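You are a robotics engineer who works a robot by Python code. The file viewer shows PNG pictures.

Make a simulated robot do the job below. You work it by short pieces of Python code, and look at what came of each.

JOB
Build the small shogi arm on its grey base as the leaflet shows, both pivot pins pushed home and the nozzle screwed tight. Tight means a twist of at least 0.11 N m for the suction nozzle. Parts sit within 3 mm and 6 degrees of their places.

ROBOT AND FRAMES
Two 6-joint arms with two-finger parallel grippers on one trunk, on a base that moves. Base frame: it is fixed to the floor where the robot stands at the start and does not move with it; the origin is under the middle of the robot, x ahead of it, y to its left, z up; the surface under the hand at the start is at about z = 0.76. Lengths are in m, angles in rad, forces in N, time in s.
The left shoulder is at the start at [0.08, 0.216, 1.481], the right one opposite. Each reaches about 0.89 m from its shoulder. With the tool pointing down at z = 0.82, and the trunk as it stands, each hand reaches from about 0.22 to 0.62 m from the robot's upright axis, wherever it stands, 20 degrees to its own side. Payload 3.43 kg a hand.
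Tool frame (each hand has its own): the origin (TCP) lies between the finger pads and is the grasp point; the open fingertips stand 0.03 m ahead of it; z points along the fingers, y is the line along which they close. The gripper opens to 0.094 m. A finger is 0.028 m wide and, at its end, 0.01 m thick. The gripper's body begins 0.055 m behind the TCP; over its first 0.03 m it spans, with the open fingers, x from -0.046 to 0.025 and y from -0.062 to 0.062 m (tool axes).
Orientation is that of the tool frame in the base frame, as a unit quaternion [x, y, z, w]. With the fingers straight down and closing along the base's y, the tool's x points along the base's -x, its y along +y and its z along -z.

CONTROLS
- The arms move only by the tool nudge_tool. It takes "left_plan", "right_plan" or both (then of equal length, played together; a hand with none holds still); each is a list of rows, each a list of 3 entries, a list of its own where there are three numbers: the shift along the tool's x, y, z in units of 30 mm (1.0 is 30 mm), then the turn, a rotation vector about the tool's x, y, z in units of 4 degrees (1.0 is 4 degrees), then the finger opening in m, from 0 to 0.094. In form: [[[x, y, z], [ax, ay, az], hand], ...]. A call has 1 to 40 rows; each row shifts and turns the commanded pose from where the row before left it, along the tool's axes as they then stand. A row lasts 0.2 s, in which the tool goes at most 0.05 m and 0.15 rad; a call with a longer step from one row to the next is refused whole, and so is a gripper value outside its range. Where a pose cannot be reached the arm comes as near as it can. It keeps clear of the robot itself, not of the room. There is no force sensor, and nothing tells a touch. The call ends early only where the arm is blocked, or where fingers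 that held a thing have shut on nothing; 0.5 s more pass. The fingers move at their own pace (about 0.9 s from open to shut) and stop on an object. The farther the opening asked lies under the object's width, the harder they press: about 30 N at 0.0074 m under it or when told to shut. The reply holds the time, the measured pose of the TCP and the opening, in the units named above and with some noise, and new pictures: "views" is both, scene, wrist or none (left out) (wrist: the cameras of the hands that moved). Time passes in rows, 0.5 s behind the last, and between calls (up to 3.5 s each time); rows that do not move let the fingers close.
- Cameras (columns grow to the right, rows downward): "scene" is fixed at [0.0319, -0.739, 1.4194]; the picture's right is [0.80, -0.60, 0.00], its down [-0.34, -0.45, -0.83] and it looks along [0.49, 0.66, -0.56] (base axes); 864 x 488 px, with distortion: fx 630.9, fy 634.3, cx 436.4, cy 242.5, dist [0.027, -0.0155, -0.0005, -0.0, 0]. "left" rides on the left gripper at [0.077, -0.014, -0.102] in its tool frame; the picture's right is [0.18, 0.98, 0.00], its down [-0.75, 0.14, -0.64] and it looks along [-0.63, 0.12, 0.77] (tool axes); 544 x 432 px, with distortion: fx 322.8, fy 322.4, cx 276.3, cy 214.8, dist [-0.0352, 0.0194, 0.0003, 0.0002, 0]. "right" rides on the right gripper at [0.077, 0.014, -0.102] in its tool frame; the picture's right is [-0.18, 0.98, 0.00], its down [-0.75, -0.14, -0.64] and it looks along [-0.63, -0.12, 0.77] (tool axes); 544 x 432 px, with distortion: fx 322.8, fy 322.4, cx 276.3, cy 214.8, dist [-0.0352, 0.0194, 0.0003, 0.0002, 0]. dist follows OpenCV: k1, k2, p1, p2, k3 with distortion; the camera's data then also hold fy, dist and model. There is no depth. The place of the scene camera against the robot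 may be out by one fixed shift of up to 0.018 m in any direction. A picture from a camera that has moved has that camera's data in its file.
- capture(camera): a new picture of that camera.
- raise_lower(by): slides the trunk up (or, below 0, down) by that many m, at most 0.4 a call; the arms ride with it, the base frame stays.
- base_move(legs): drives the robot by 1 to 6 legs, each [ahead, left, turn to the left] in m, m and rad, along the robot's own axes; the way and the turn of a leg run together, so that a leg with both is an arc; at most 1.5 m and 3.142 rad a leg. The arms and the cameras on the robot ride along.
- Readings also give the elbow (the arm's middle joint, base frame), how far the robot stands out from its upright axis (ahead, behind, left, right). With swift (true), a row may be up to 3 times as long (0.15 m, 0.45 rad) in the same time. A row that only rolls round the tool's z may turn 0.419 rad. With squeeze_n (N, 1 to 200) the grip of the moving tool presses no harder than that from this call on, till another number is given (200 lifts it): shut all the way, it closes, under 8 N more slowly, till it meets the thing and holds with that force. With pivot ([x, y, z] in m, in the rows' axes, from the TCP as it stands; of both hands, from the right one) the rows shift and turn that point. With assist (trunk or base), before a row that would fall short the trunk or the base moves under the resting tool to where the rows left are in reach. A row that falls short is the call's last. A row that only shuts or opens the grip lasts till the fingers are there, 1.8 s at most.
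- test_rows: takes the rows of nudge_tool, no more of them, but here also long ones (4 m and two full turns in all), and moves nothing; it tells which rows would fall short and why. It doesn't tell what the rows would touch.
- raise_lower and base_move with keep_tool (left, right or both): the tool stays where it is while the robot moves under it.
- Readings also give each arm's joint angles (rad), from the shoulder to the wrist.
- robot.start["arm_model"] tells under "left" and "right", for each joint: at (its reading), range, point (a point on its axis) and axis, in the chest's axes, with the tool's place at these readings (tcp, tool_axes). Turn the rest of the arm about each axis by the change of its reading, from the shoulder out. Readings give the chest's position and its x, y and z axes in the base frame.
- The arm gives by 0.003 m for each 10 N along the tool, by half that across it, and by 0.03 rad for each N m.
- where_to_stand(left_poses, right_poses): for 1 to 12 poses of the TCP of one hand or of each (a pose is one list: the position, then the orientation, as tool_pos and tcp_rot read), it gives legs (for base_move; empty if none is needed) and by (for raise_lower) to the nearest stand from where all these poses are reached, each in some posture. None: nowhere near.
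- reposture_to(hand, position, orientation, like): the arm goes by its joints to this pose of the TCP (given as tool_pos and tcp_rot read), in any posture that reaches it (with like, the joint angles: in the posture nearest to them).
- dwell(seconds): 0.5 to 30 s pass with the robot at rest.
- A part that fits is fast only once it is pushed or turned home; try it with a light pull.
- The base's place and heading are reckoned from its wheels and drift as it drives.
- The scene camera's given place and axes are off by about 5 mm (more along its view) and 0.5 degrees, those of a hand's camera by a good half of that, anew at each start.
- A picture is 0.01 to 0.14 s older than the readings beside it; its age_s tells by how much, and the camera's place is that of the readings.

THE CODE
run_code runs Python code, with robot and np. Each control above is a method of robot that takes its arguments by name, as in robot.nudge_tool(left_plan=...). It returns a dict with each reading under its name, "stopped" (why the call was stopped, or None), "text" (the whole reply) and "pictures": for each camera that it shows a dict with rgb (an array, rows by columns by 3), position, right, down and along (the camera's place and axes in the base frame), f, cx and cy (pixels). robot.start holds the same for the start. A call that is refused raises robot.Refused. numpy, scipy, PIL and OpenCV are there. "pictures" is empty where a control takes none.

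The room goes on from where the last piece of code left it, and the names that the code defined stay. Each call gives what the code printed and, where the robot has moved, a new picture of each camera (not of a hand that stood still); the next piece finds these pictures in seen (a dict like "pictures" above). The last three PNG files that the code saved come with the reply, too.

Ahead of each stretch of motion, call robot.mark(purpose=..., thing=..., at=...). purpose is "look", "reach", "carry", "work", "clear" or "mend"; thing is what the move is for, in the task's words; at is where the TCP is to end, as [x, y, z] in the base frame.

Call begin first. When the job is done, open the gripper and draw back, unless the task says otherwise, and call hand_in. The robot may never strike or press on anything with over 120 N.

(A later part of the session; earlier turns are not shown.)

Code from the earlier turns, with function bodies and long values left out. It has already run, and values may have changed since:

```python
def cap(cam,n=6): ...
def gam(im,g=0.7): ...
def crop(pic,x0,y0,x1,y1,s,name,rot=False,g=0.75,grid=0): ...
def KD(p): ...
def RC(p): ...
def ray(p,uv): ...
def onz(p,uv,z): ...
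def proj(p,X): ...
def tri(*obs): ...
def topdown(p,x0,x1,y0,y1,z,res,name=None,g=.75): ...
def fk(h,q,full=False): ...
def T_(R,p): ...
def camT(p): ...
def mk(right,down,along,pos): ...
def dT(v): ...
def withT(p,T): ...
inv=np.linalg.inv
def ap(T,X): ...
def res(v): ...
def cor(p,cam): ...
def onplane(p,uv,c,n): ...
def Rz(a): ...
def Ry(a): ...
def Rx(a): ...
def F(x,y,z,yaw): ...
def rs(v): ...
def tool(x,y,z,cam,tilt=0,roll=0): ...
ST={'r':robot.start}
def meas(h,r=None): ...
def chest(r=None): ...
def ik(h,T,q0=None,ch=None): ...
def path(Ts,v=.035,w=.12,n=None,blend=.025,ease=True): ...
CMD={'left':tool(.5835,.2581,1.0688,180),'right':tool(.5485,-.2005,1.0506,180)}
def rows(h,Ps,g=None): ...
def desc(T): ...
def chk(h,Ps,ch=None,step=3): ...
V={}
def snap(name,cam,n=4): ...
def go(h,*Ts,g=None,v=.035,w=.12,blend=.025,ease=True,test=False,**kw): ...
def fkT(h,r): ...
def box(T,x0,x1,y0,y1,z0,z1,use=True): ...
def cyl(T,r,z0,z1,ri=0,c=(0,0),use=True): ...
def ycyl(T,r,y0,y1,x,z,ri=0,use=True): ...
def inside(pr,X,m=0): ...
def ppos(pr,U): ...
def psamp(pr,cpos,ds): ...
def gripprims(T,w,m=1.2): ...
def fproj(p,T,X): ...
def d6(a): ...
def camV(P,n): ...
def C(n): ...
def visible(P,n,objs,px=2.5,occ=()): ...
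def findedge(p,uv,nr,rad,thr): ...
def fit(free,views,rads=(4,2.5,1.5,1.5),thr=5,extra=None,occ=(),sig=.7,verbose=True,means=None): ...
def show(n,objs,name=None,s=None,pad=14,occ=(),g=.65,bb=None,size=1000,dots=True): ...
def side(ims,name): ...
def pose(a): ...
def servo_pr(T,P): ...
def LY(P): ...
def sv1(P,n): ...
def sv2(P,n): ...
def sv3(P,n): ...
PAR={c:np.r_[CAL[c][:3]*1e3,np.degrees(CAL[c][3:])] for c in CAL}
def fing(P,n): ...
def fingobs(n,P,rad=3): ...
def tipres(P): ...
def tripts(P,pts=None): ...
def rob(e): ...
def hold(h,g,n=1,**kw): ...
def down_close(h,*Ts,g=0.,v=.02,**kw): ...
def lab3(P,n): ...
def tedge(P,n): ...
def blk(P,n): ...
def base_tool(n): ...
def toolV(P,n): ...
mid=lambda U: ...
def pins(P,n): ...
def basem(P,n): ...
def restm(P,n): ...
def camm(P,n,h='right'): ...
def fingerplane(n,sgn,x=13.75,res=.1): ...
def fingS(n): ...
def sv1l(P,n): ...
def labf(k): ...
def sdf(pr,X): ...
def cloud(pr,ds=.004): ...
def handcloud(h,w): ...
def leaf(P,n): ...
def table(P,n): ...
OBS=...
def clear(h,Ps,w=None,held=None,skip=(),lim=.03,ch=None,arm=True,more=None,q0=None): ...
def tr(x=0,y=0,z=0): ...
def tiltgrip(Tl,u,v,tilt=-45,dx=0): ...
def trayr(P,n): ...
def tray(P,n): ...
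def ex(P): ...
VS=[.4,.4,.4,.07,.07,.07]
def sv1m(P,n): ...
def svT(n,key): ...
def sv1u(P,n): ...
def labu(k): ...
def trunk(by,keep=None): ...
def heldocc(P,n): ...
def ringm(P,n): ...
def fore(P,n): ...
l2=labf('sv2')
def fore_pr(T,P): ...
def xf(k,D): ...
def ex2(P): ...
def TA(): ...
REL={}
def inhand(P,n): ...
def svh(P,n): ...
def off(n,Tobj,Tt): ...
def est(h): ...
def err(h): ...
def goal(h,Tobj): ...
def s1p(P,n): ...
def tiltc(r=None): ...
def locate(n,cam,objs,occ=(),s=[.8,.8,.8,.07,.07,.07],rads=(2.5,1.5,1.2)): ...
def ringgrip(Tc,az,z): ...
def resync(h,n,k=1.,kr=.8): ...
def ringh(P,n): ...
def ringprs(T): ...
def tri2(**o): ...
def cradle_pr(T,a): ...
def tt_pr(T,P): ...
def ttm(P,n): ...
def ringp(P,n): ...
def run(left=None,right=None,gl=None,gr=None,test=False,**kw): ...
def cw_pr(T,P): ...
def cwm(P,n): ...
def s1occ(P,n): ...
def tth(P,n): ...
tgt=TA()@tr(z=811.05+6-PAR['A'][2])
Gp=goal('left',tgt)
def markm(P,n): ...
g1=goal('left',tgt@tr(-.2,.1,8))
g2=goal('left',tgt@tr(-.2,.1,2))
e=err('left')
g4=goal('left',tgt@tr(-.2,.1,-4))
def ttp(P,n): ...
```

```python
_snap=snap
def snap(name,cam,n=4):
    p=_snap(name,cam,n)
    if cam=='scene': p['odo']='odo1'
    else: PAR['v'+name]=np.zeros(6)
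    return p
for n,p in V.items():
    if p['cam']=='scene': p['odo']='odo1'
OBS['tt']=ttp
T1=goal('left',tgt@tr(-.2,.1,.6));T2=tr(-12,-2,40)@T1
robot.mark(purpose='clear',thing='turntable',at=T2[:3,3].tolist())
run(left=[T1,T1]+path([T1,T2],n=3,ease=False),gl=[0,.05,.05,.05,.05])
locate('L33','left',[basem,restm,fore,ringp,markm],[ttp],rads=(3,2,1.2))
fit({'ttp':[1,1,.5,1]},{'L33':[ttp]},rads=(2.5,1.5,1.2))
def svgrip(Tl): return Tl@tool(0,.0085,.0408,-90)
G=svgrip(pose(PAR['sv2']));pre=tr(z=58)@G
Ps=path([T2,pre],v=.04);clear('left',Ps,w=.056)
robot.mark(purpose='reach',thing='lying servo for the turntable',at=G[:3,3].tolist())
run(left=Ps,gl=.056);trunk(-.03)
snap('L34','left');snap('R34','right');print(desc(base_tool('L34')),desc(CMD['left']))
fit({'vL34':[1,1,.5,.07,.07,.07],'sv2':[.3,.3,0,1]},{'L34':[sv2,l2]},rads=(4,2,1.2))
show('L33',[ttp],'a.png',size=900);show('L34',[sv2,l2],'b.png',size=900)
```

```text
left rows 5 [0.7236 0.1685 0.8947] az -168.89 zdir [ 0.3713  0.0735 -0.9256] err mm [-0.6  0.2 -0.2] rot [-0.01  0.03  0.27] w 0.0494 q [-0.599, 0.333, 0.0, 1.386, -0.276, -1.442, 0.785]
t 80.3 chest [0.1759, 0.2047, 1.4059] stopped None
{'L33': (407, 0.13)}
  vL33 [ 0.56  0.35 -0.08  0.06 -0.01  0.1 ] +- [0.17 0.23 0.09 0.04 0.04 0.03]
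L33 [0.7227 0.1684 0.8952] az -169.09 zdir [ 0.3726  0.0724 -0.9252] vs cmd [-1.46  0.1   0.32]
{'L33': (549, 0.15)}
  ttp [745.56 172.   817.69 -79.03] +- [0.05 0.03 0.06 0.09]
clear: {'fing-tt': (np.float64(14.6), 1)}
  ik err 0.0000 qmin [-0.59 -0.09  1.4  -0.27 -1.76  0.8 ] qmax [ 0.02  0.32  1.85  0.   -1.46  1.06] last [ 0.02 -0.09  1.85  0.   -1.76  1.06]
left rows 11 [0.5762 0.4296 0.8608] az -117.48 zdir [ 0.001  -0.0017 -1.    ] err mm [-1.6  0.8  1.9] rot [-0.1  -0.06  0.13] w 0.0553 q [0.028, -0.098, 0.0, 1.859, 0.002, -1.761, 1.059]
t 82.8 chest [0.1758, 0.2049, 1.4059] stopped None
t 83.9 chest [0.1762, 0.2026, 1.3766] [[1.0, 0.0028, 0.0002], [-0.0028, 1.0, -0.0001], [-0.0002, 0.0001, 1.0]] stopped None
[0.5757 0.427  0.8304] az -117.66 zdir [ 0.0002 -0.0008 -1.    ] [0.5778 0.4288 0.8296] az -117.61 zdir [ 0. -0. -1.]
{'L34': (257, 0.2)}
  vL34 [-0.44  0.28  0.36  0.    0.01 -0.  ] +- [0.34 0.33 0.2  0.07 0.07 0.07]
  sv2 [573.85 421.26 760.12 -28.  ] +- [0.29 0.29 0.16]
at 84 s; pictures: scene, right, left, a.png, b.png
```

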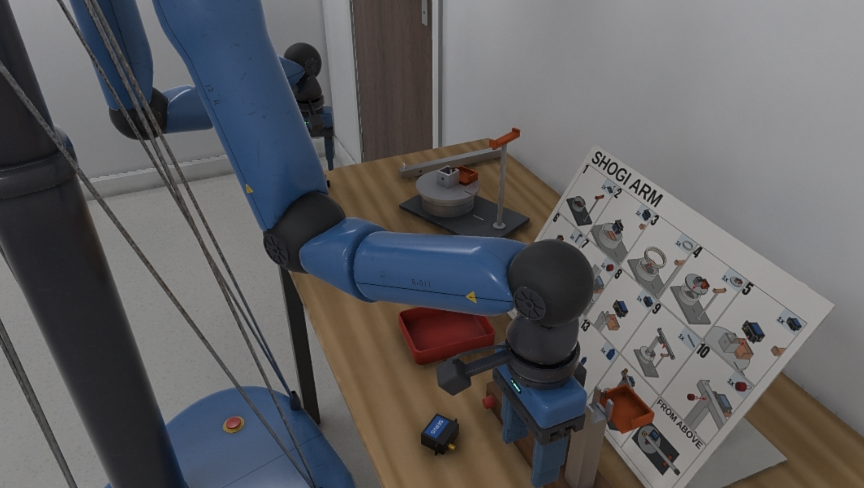

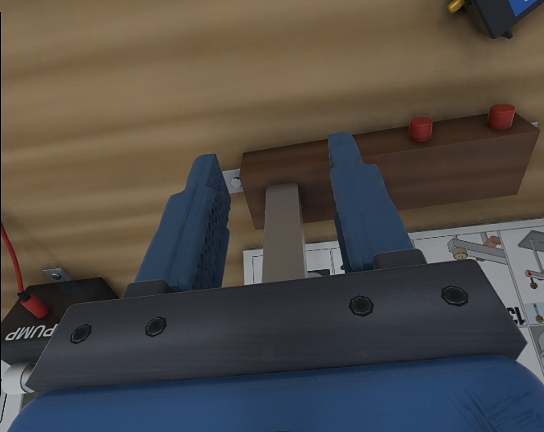

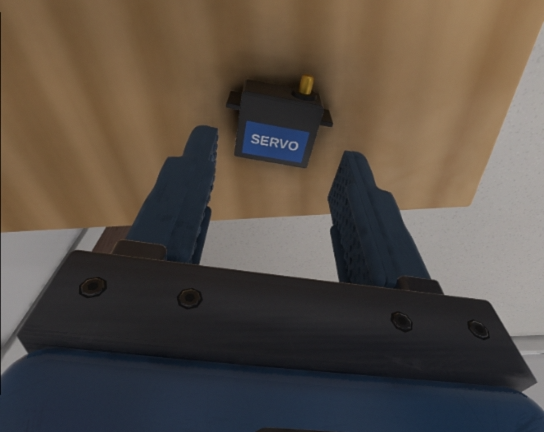

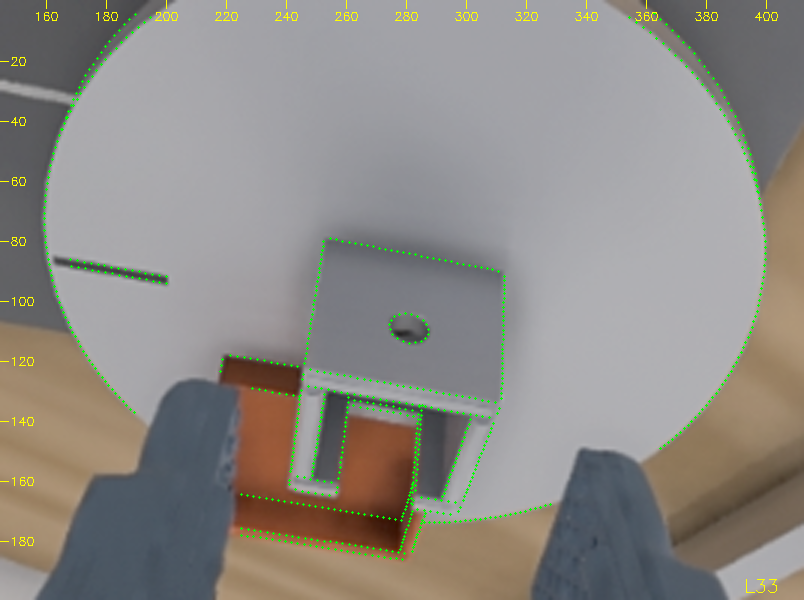

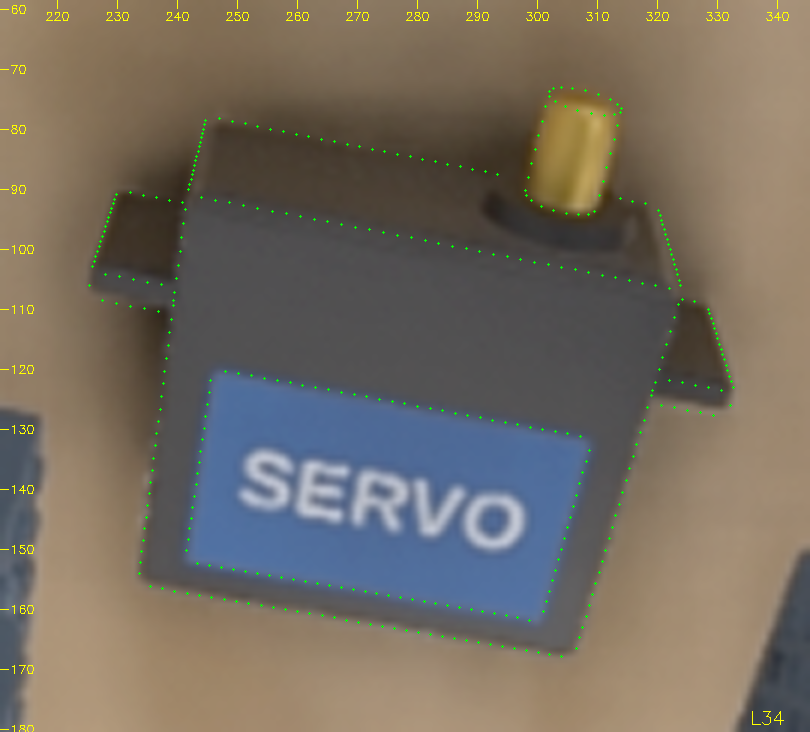

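```python
resync('left','L34',1,.3)
G=svgrip(pose(PAR['sv2']))
down_close('left',G,v=.015);print(err('left'),tiltc())
snap('L35','left');REL['left']=inv(G)@pose(PAR['sv2']);PAR['h']=np.zeros(6)
def svl_pr(T,P):
    a=P['lab'];return servo_pr(T@LY(P),P)+[box(T,a[0],a[1],a[2],a[3],20,20.01,use=lambda U:U[:,2]==1)]
def svlh(P,n): return svl_pr(inhand(P,n),P)
fit({'h':[.3,1,.6,.2,.1,.2]},{'L35':[svlh]},rads=(3,2,1.2))
del OBS['sv2']
CRY=34.9
tgt=pose(PAR['ttp'])@tr(10,CRY,7.9);Gp=goal('left',tgt);pre=goal('left',tgt@tr(0,1.5,29))
Ps=path([CMD['left'],tr(8,-10,60)@CMD['left'],tr(-15,25,50)@Gp,tr(z=14)@pre,pre],v=.03,blend=.025)+[pre]*2
clear('left',Ps,w=.04,held=svl_pr(REL['left'],PAR));clear('left',[Gp],w=.05)
robot.mark(purpose='carry',thing='lying servo for the turntable',at=Gp[:3,3].tolist())
r=run(left=Ps);print(tiltc())
locate('L36','left',[basem,restm,fore,ttp],[svlh,ringp],s=[1,1,1,.1,.1,.1],rads=(4,2,1.2))
fit({'h':[.3,.5,.3,.2,.1,.2]},{'L35':[svlh],'L36':[svlh]},occ=[lambda P,n:ttp(P,n) if n=='L36' else []],rads=(2,1.2))
off('L36',inhand(PAR,'L36'),tgt)
show('L36',[svlh,ttp],'a.png',bb=(200,10,370,200),s=7)
```

```text
left rows 6 [0.5781 0.4285 0.8011] az -117.74 zdir [-0.0017 -0.001  -1.    ] err mm [ 0.3 -0.3  0.2] rot [-0.06  0.1   0.27] w 0.0389 q [0.028, -0.093, 0.0, 1.761, 0.0, -1.669, 1.058]
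t 86.0 chest [0.1766, 0.2024, 1.3766] stopped None
[ 0.2 -0.4  0.4] [ 1. -1.]
{'L35': (250, 0.26)}
  h [-0.05  0.15 -0.1   0.12  0.02 -0.05] +- [0.05 0.1  0.16 0.16 0.1  0.11]
clear: {'held-tt': (np.float64(6.5), 15), 'held-table': (np.float64(9.0), 0), 'fing-table': (np.float64(19.8), 0), 'fing-tt': (np.float64(22.2), 15)}
  ik err 0.0000 qmin [-0.44 -0.09  0.83  0.   -1.88  0.61] qmax [ 0.02  0.74  1.89  0.   -1.58  1.08] last [-0.44  0.74  0.83  0.   -1.58  0.62]
clear: {'fing-tt': (np.float64(2.5), 0), 'fing-ring': (np.float64(25.4), 0)}
  ik err 0.0000 qmin [-0.44  0.76  0.71  0.   -1.47  0.63] qmax [-0.44  0.76  0.71  0.   -1.47  0.63] last [-0.44  0.76  0.71  0.   -1.47  0.63]
left rows 18 [0.7934 0.1719 0.896 ] az -168.64 zdir [ 0.0026 -0.0058 -1.    ] err mm [1.9 1.2 0.5] rot [-0.29 -0.27  0.34] w 0.0389 q [-0.433, 0.744, 0.0, 0.843, 0.003, -1.581, 0.628]
t 89.7 chest [0.1765, 0.2028, 1.3752] stopped None
[ 2. -1.]
{'L36': (734, 0.13)}
  vL36 [ 1.   -0.29  0.63 -0.01  0.07  0.07] +- [0.11 0.07 0.07 0.02 0.04 0.03]
L36 [0.7922 0.1713 0.896 ] az -168.69 zdir [ 0.0017 -0.0053 -1.    ] vs cmd [0.66 0.65 0.58]
{'L35': (250, 0.25), 'L36': (264, 0.25)}
  h [-0.05  0.18 -0.09  0.22  0.04 -0.08] +- [0.04 0.07 0.11 0.14 0.09 0.09]
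offset in target frame mm [-0.26  2.42 29.57] deg [ 0.26 -0.28  0.26]
at 90 s; pictures: scene, left, a.png
```

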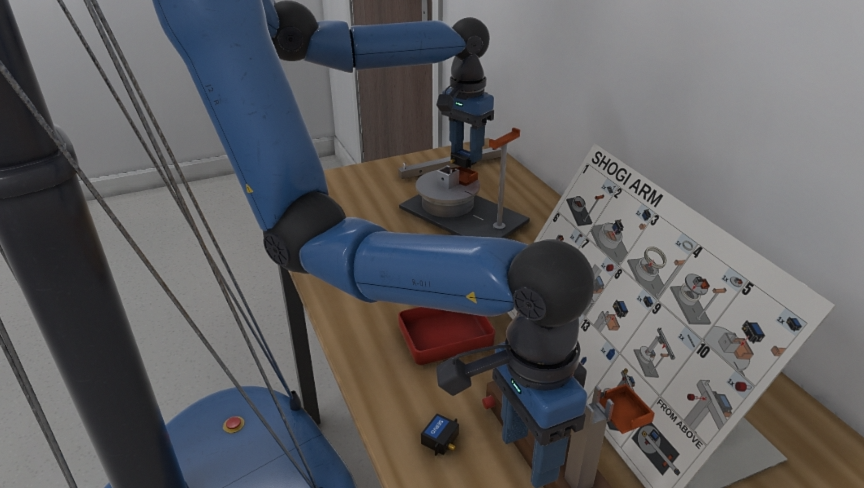

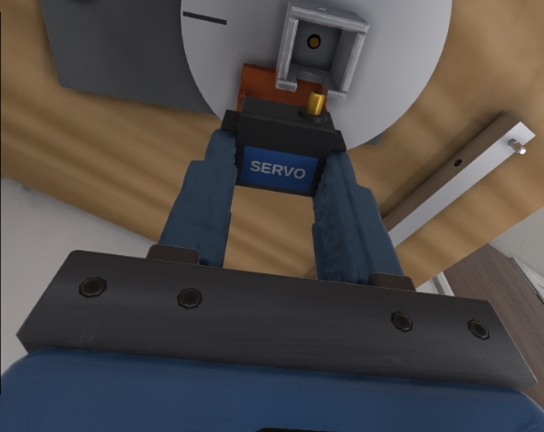

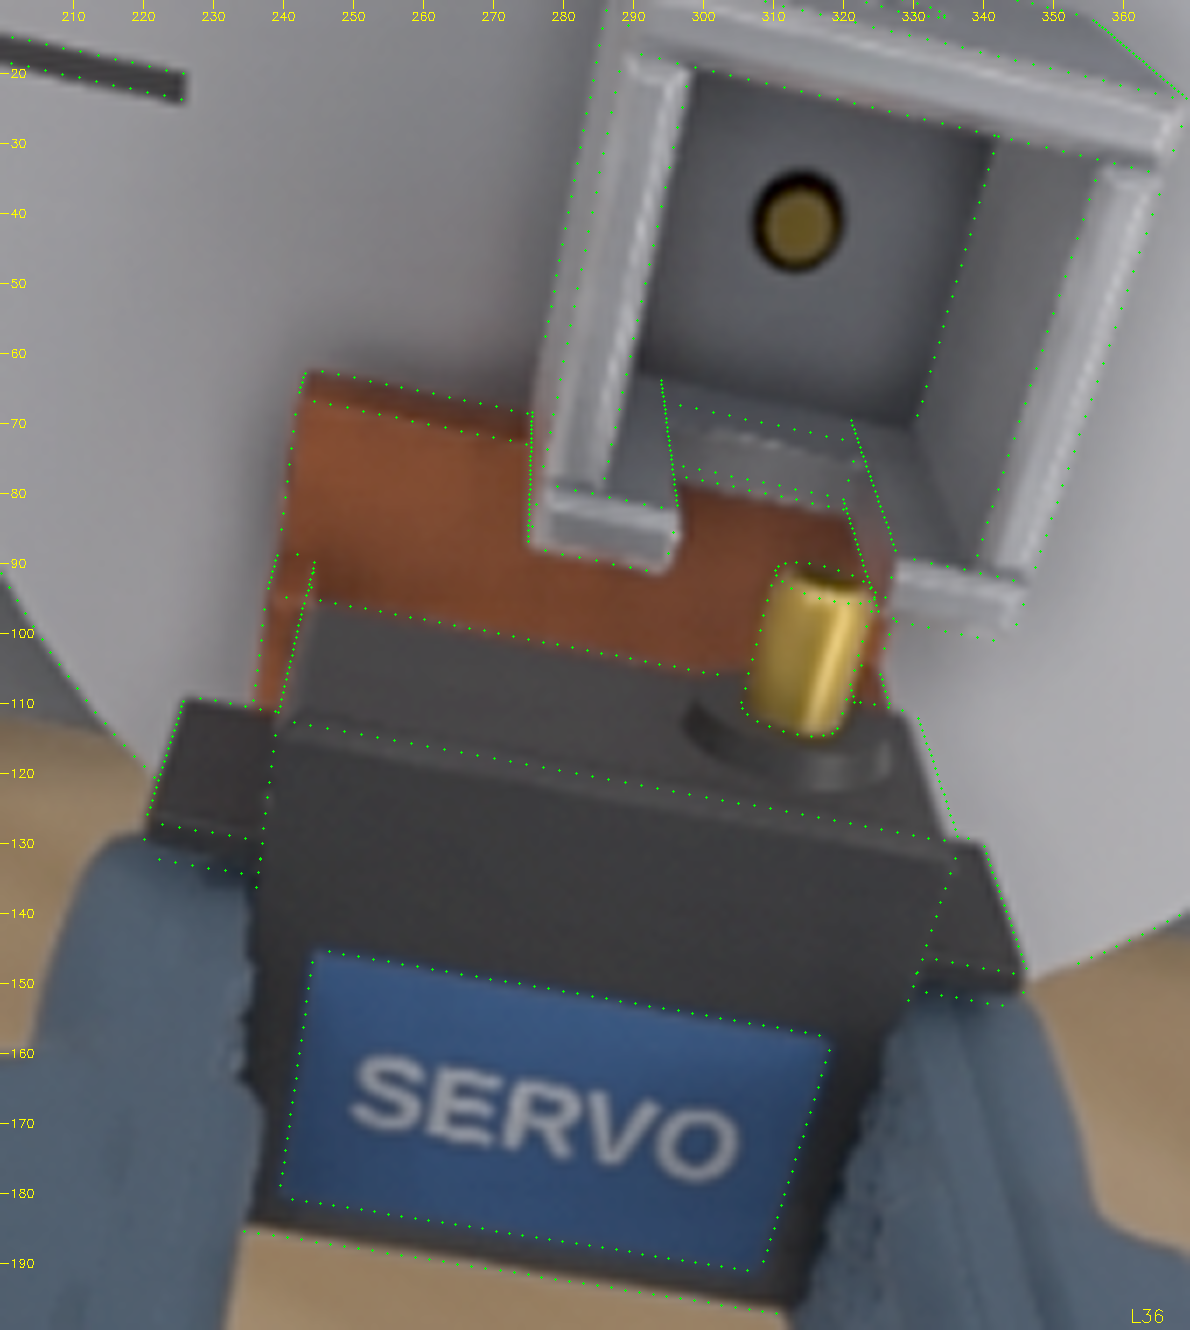

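```python
resync('left','L36',1,.8)
g1=goal('left',tgt@tr(0,1.2,20));g2=goal('left',tgt@tr(0,0,12))
run(left=path([CMD['left'],g1],n=2,ease=False)+[g2,g2,g2]);print(err('left'),tiltc())
locate('L37','left',[basem,restm,fore,ttp],[svlh,ringp],rads=(3,2,1.2));D=off('L37',inhand(PAR,'L37'),tgt)
resync('left','L37',.9,.3)
if np.abs(D[:2,3]).max()<.0012:
    g2=goal('left',tgt@tr(0,0,11));g3=goal('left',tgt@tr(0,0,4))
    run(left=[g2]+path([g2,g3],n=2,ease=False)+[g3]);e=err('left');print(e,tiltc())
    if e[2]<2:
        g4=goal('left',tgt@tr(0,0,-1));run(left=[g4,g4]);print(err('left'),tiltc())
    locate('L38','left',[basem,restm,fore,ttp],[svlh,ringp],rads=(3,2,1.2));D=off('L38',inhand(PAR,'L38'),tgt)
    show('L38',[svlh,ttp],'a.png',bb=(200,30,370,200),s=7)
```

```text
left rows 5 [0.7905 0.171  0.8783] az -168.64 zdir [-0.0062  0.0014 -1.    ] err mm [ 0.4  0.6 -0.1] rot [0.16 0.14 0.32] w 0.0389 q [-0.436, 0.759, 0.0, 0.754, 0.002, -1.518, 0.632]
t 90.9 chest [0.1765, 0.2029, 1.3751] stopped None
[ 0.7  0.5 -0.5] [ 2. -1.]
{'L37': (800, 0.15)}
  vL37 [0.16 0.31 0.39 0.01 0.04 0.04] +- [0.08 0.06 0.06 0.02 0.03 0.03]
L37 [0.7904 0.1709 0.8774] az -168.66 zdir [-0.0068  0.0004 -1.    ] vs cmd [ 0.37  0.49 -1.06]
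offset in target frame mm [-0.46  0.34 10.97] deg [-0.16  0.13  0.3 ]
left rows 4 [0.7915 0.1716 0.8713] az -169.09 zdir [-0.0082  0.0012 -1.    ] err mm [1.4 1.2 0.9] rot [ 0.15  0.26 -0.14] w 0.0389 q [-0.436, 0.764, 0.0, 0.723, 0.002, -1.492, 0.623]
t 91.8 chest [0.1766, 0.2027, 1.3751] stopped None
[1.  0.8 0.5] [ 3. -2.]
left rows 2 [0.79   0.1702 0.8678] az -169.22 zdir [-0.004  -0.0004 -1.    ] err mm [-0.1 -0.2  2.4] rot [ 0.06  0.02 -0.27] w 0.0389 q [-0.436, 0.77, 0.0, 0.696, 0.002, -1.473, 0.623]
t 92.2 chest [0.1761, 0.2028, 1.3752] stopped None
[-0.   0.2  1.5] [-1. -1.]
{'L38': (821, 0.16)}
  vL38 [-0.23  0.03  0.34  0.01  0.05  0.03] +- [0.07 0.05 0.05 0.02 0.03 0.03]
L38 [0.79   0.1704 0.8669] az -169.17 zdir [-0.0073  0.0002 -1.    ] vs cmd [-0.   -0.01  1.47]
offset in target frame mm [-0.11 -0.14  0.5 ] deg [-0.19  0.13 -0.22]
at 92 s; pictures: scene, left, a.png
```

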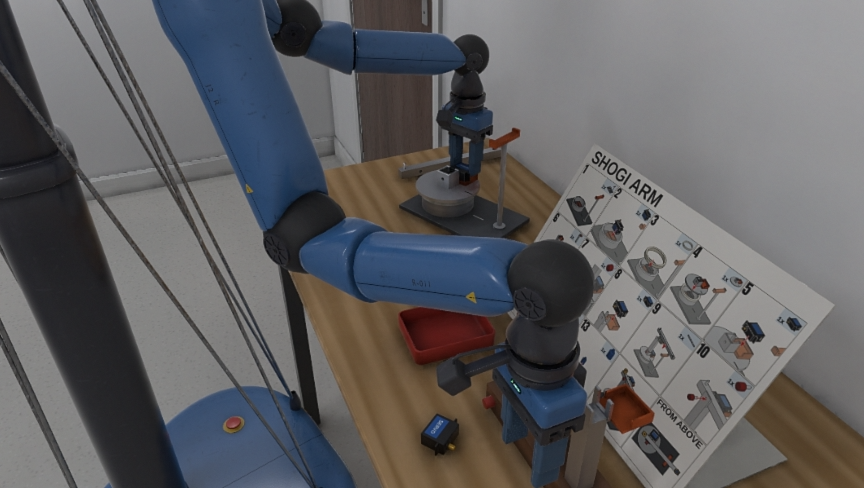

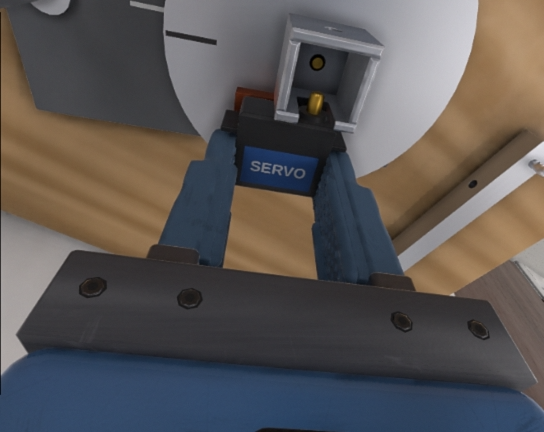

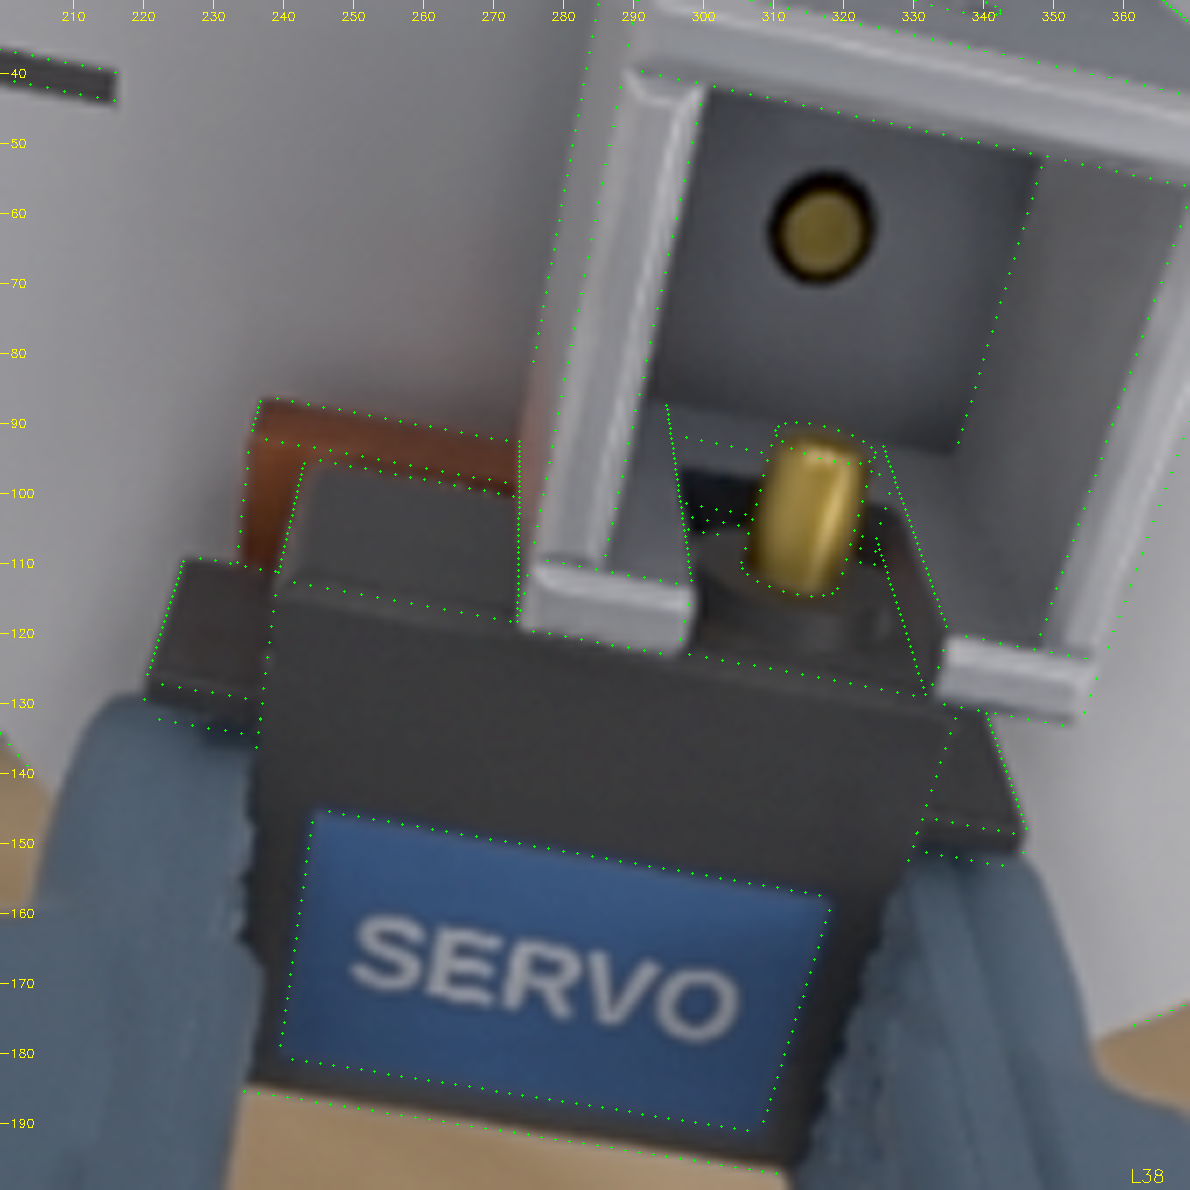

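```python
PAR['s2p']=np.zeros(6)
def s2p(P,n): return svl_pr(pose(P['ttp'])@tr(10,CRY,8.2)@d6(P['s2p']),P)
OBS['s2']=s2p
T1=goal('left',tgt@tr(0,0,.4));T2=tr(z=30)@T1
Wl=pose(PAR['fa'])@tool(.035,.012,.095,180,25)
robot.mark(purpose='clear',thing='lying servo on the turntable',at=Wl[:3,3].tolist())
run(left=[T1,T1]+path([T1,T2],n=3,ease=False),gl=[0,.054,.054,.054,.054])
locate('L39','left',[basem,restm,fore],[s2p,ringp,ttp],rads=(3,2,1.2))
fit({'ttp':[.5,.5,.3,1],'s2p':[1,1,.5,0,0,1]},{'L39':[ttp,s2p]},rads=(2.5,1.5,1.2))
Ps=path([T2,Wl],v=.035);clear('left',Ps,w=.054);run(left=Ps,gl=.05)
snap('L40','left');snap('S40','scene');snap('R40','right')
def col_pr(T,P):
    w,zf,cw,yi,yo,zc,zt,sl,zp,rp,z1=P['cod']
    return [box(T,-w,w,-w,w,0,zf),box(T,-cw,cw,-yo,-yi,zc,zt),box(T,-cw,-sl,yi,yo,zc,zt),box(T,sl,cw,yi,yo,zc,zt),ycyl(T,rp,-yo-.03,-yo-.02,0,zp,use=lambda U:U[:,2]==0),ycyl(T,3.2,-w-.03,-w-.02,0,z1,use=lambda U:U[:,2]==0)]+cradle_pr(T,P['cr2'])
def colm(P,n): return col_pr(pose(P['col']),P)
c=ap(pose(PAR['blk']),[.026,-.178,.010])*1e3
PAR['col']=np.r_[c,PAR['blk'][3]-90];PAR['cod']=np.array([12,135,14.5,10.5,14,133,157,7.3,145,3.3,18.]);PAR['cr2']=np.array([10,41,2.8,14.5,51,26,131,135,144.])
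side([show('S14',[colm],size=1000,occ=[blk]),show('R22',[colm],size=1000,occ=[blk])],'a.png');show('R1',[colm],'b.png',occ=[blk]);show('L39',[s2p,ttp],'c.png')
```

```text
left rows 5 [0.7889 0.171  0.8981] az -169.22 zdir [-0.004  -0.0004 -1.    ] err mm [-1.2  0.6  1.3] rot [ 0.06  0.02 -0.27] w 0.0539 q [-0.436, 0.742, 0.0, 0.85, 0.002, -1.597, 0.623]
t 94.0 chest [0.1765, 0.2027, 1.3751] stopped None
{'L39': (264, 0.12)}
  vL39 [-0.27  0.12  0.27 -0.01 -0.03  0.04] +- [0.2  0.33 0.1  0.06 0.05 0.03]
L39 [0.7898 0.1706 0.8977] az -169.20 zdir [-0.0048 -0.0001 -1.    ] vs cmd [-0.23  0.21  0.87]
{'L39': (709, 0.18)}
  ttp [745.61 172.02 817.48 -79.01] +- [0.03 0.03 0.09 0.06]
  s2p [ 0.1  -0.21  0.3   0.    0.   -0.12] +- [0.06 0.1  0.23 0.17]
clear: {'fing-s2': (np.float64(6.8), 2), 'fing-tt': (np.float64(17.7), 2)}
  ik err 0.0000 qmin [-0.42  0.39  0.9  -0.04 -1.59 -0.08] qmax [-0.12  0.71  1.26  0.03 -1.21  0.59] last [-0.12  0.39  1.26  0.03 -1.21 -0.08]
left rows 8 [0.8267 0.3423 0.857 ] az 169.16 zdir [ 0.4166 -0.0732 -0.9061] err mm [-0.3 -0.5  1.3] rot [ 0.4  -0.1   0.16] w 0.0502 q [-0.127, 0.387, 0.0, 1.264, 0.023, -1.213, -0.07]
t 96.0 chest [0.1763, 0.2029, 1.3752] stopped None
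at 96 s; pictures: scene, left, a.png, b.png, c.png
```

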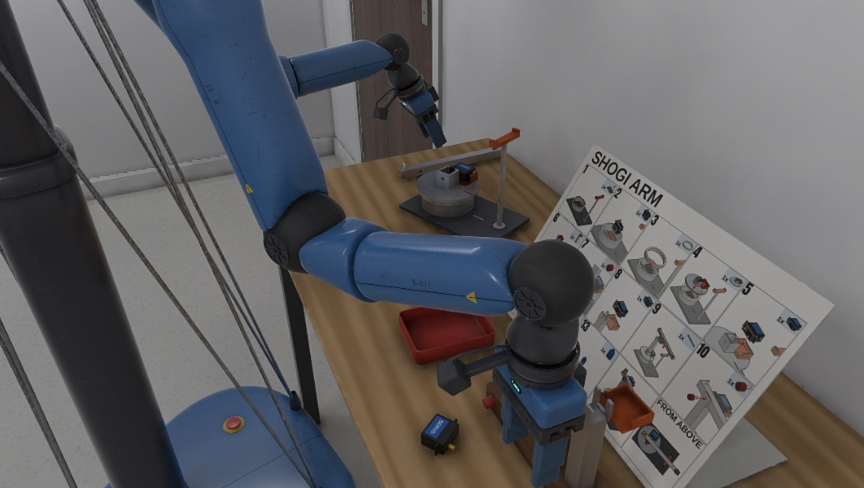

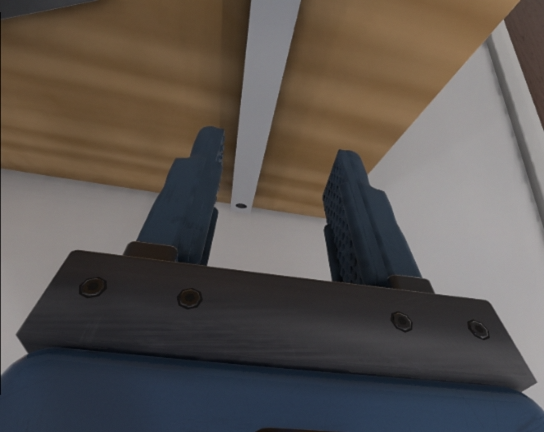

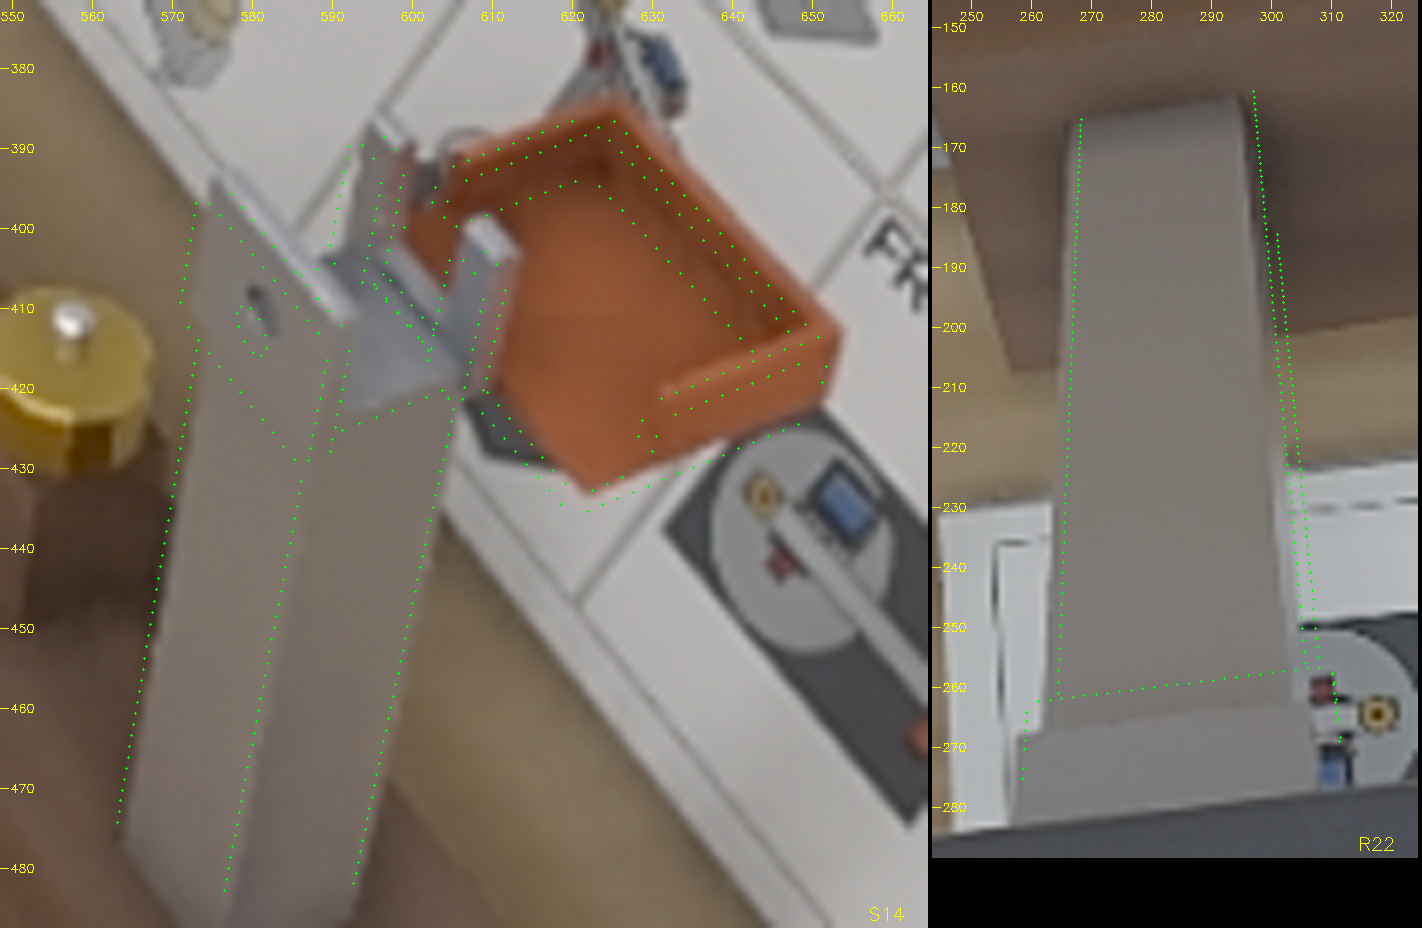

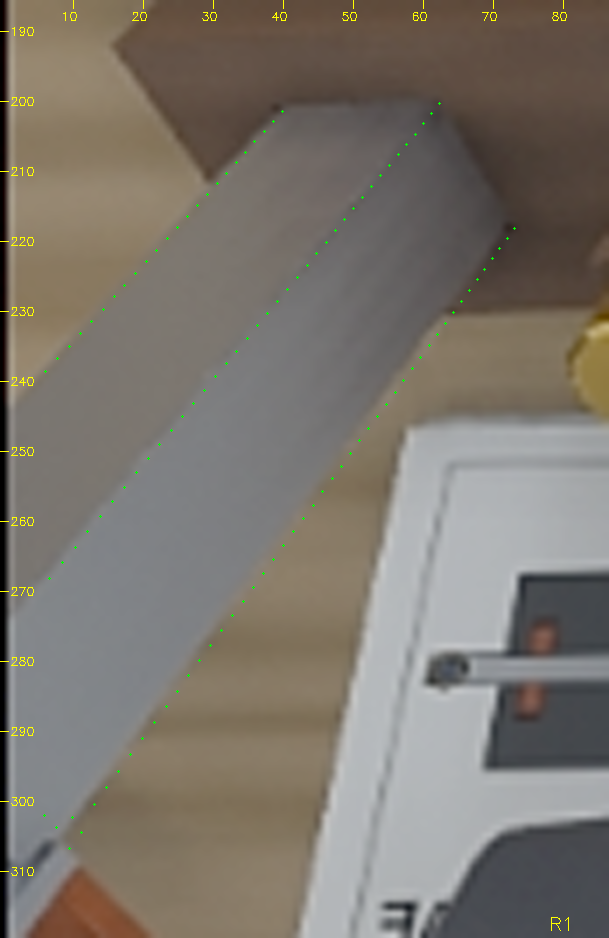

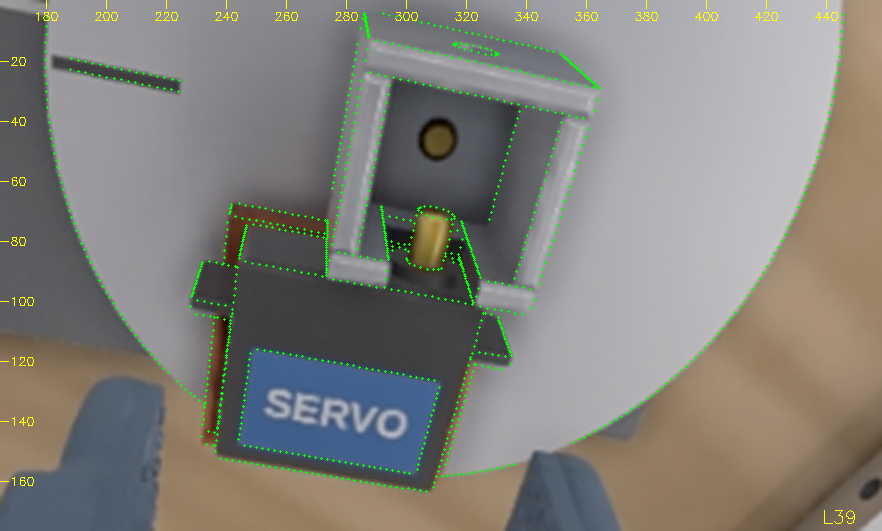

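```python
PAR['vR22']=np.zeros(6);PAR['cod'][[1,5,6,8]]+=2.5;PAR['cr2'][6:]+=2.5;PAR['col'][1]-=1
VC={'S14':[colm,blk,pins],'R1':[colm,blk,pins,sv3,lab3],'R22':[colm,blk,pins,sv3],'R34':[colm,blk,pins,sv3]}
FC={'col':[2,2,0,1],'cod':[.2,1,.5,.5,.5,1,1,.5,1,.2,0],'cr2':[.2,.2,.2,.5,.5,1,1,1,1],'blk':[1,1,.3,.3],'vR1':VS,'vR22':VS,'vR34':VS}
fit(FC,VC,rads=(3,2,1.2))
OBS['col']=colm
def trunk(by,keep=None):
    r=robot.raise_lower(by=by,**({'keep_tool':keep} if keep else {}));ST['r']=r
    for h in CMD:
        if keep not in (h,'both'): CMD[h]=tr(z=by*1e3)@CMD[h]
    print('t',r['t'],'chest',r['chest position'],'stopped',r['stopped']);return r
print(desc(toolV(PAR,'R34')),desc(CMD['right']))
resync('right','R34',1,.5)
Gc=pose(PAR['col'])@tool(0,0,(PAR['cr2'][7]+3+30)*1e-3,-90);pre=tr(z=27)@Gc
robot.mark(purpose='reach',thing='upper arm',at=Gc[:3,3].tolist())
trunk(.075);snap('R41','right')
Ps=path([CMD['right'],pre],v=.03)+[pre];clear('right',Ps,w=.048)
run(right=Ps,gr=.048);snap('R42','right');print(desc(base_tool('R42')),desc(pre),tiltc())
side([show(n,[colm],size=800,occ=[blk]) for n in ['R41','R42']],'a.png')
```

```text
{'S14': (452, 0.15), 'R1': (433, 0.16), 'R22': (516, 0.11), 'R34': (503, 0.12)}
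  col [ 449.47 -458.12  770.56 -102.47] +- [0.13 0.09 0.16]
  cod [ 11.94 139.48  14.05  10.72  13.98 135.78 161.52   7.01 147.89   3.34  18.  ] +- [0.03 0.46 0.14 0.19 0.18 0.3  0.39 0.26 0.91 0.19]
  cr2 [  9.87  40.97   2.71  14.63  51.39  26.32 135.95 136.61 148.74] +- [0.17 0.18 0.14 0.29 0.29 0.53 0.43 0.45 0.37]
  blk [ 463.85 -277.51  760.56  -12.61] +- [0.11 0.09 0.14 0.05]
  vR1 [ 0.75  0.25 -0.06  0.01  0.09 -0.06] +- [0.24 0.23 0.28 0.05 0.05 0.04]
  vR22 [ 0.79 -0.06  0.07 -0.04  0.07 -0.12] +- [0.24 0.18 0.2  0.04 0.05 0.05]
  vR34 [ 0.24  0.42  0.92  0.01  0.02 -0.07] +- [0.22 0.18 0.18 0.04 0.05 0.04]
[ 0.3834 -0.4365  0.8958] az 167.34 zdir [-0.002 -0.003 -1.   ] [ 0.385  -0.437   0.8957] az 167.30 zdir [ 0.  0. -1.]
t 97.5 chest [0.1771, 0.2029, 1.4516] stopped None
clear: {'fing-col': (np.float64(10.0), 2)}
  ik err 0.0000 qmin [ 1.17  0.27  1.44 -0.   -1.88 -1.05] qmax [ 1.27  0.38  1.61 -0.   -1.82 -0.95] last [ 1.17  0.38  1.44 -0.   -1.82 -0.95]
right rows 6 [ 0.45   -0.4567  0.967 ] az 167.37 zdir [ 0.0064  0.0033 -1.    ] err mm [ 0.5  1.4 -0.2] rot [ 0.19 -0.37 -0.16] w 0.0469 q [1.166, 0.379, 0.0, 1.445, 0.007, -1.824, -0.939]
t 99.1 chest [0.1771, 0.2029, 1.4516] stopped None
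[ 0.4496 -0.4572  0.9669] az 167.28 zdir [ 0.006   0.0028 -1.    ] [ 0.4495 -0.4581  0.9672] az 167.53 zdir [ 0.  0. -1.] [ 2. -1.]
at 99 s; pictures: scene, right, left, a.png
```

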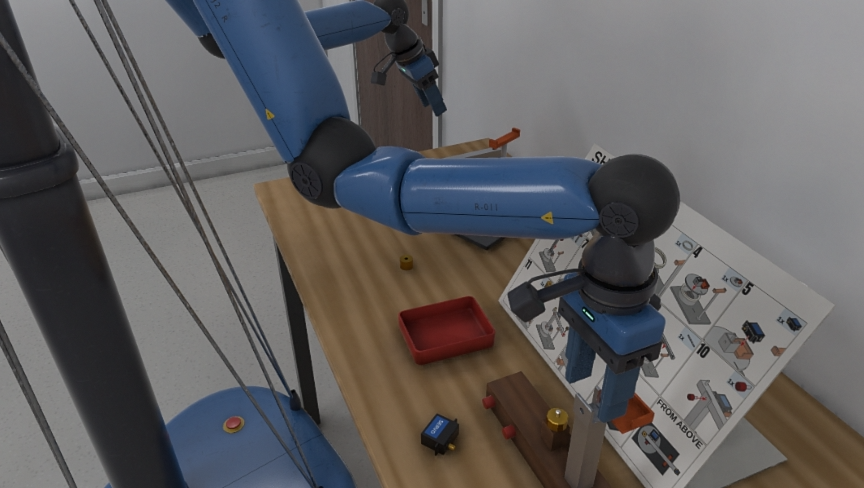

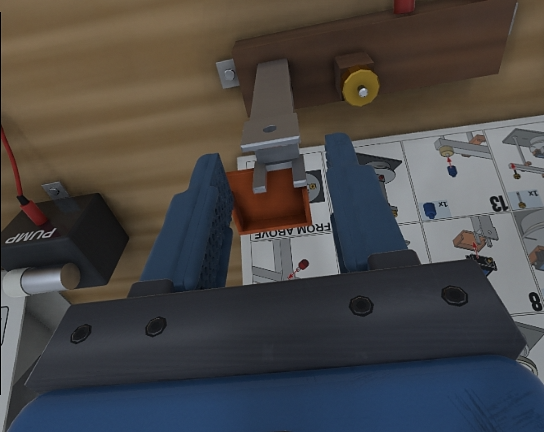

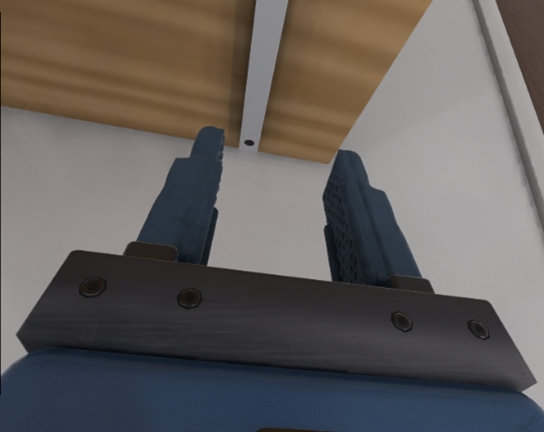

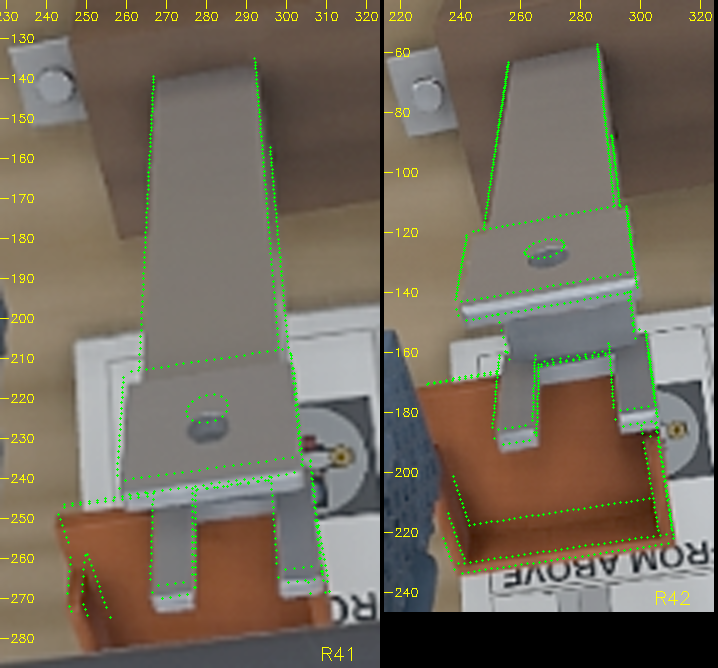

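```python
PAR['cod'][[1,5,6,8]]=[141,137,163,150.5];PAR['cr2'][6:]=[137,140.5,149.5]
def tube_pr(T,P):
    R,H,rs,hs,rt,Lt=P['tud'];return [cyl(T,R,0,H),cyl(T,rs,H,H+hs),cyl(T,rt,-Lt,0)]
def tubem(P,n): return tube_pr(pose(P['tube']),P)[:2]
def standm(P,n): a=P['std'];return [box(pose(P['blk']),a[0]-a[2],a[0]+a[2],-a[1]-a[2],-a[1]+a[2],P['blkd'][2],a[3])]
X=tri2(R42=(362.3,92.3),S14=(557.4,410.7),R1=(90.5,245.7));print(X,ap(inv(pose(PAR['blk'])),X))
PAR['tud']=np.array([13,12,2.5,7,4.5,60.]);PAR['tube']=np.array([X[0]*1e3,X[1]*1e3,X[2]*1e3-19,0]);b=ap(inv(pose(PAR['blk'])),X)*1e3;PAR['std']=np.array([b[0],-b[1],13,b[2]-19])
VC.update(R41=[colm,blk,pins,sv3,lab3],R42=[colm,blk,pins])
for n in ['S14','R1','R42','R41']: VC[n]=VC[n]+[tubem,standm]
FC.update(vR41=VS,vR42=VS,tube=[1,1,2,0],tud=[1,2,.5,2,0,0],std=[1,1,1,2],pind=.5,sv3=[1,1,.3,.5])
fit(FC,VC,rads=(3,2,1.2))
show('R42',[colm,tubem,standm],'a.png',size=1400,occ=[blk]);crop(V['R42'],325,45,395,115,14,'b.png');crop(V['R42'],385,120,544,280,8,'c.png',rot=True)
```

```text
[ 0.4669 -0.4006  0.8493] [ 0.0299 -0.1195  0.0887]
{'S14': (538, 0.15), 'R1': (532, 0.13), 'R22': (523, 0.11), 'R34': (512, 0.11), 'R41': (694, 0.13), 'R42': (906, 0.14)}
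  col [ 449.41 -458.16  770.56 -102.72] +- [0.13 0.09 0.08]
  cod [ 11.93 140.3   13.92  10.43  14.1  136.54 162.5    7.16 150.75   3.27  18.  ] +- [0.02 0.25 0.04 0.07 0.06 0.23 0.19 0.06 0.25 0.09]
  cr2 [ 10.03  41.07   2.88  13.36  51.63  26.46 138.03 138.59 148.68] +- [0.07 0.12 0.07 0.17 0.2  0.45 0.28 0.27 0.25]
  blk [ 464.14 -277.67  760.83  -12.65] +- [0.13 0.12 0.13 0.04]
  vR1 [0.24 0.02 0.08 0.01 0.02 0.05] +- [0.25 0.26 0.26 0.05 0.05 0.04]
  vR22 [ 0.53 -0.06 -0.25 -0.03  0.08 -0.08] +- [0.24 0.18 0.18 0.04 0.05 0.04]
  vR34 [ 0.01  0.41  0.69  0.01  0.02 -0.01] +- [0.23 0.18 0.19 0.04 0.05 0.04]
  vR41 [ 0.86 -0.17  0.77  0.02  0.13 -0.06] +- [0.23 0.17 0.18 0.03 0.04 0.04]
  vR42 [ 0.39 -0.35  0.32  0.1   0.04  0.01] +- [0.18 0.14 0.18 0.03 0.04 0.05]
  tube [ 467.27 -400.89  829.09    0.  ] +- [0.15 0.12 0.34]
  tud [12.55 11.98  2.56  7.52  4.5  60.  ] +- [0.06 0.33 0.1  0.31]
  std [ 30.18 119.49  11.88  67.36] +- [0.14 0.1  0.06 0.31]
  pind [19.88 74.64 21.02  7.45 12.82  0.95] +- [0.16 0.11 0.23 0.06 0.13 0.14]
  sv3 [ 374.59 -289.92  760.93   20.92] +- [0.13 0.15 0.2  0.2 ]
at 99 s; pictures: a.png, b.png, c.png
```

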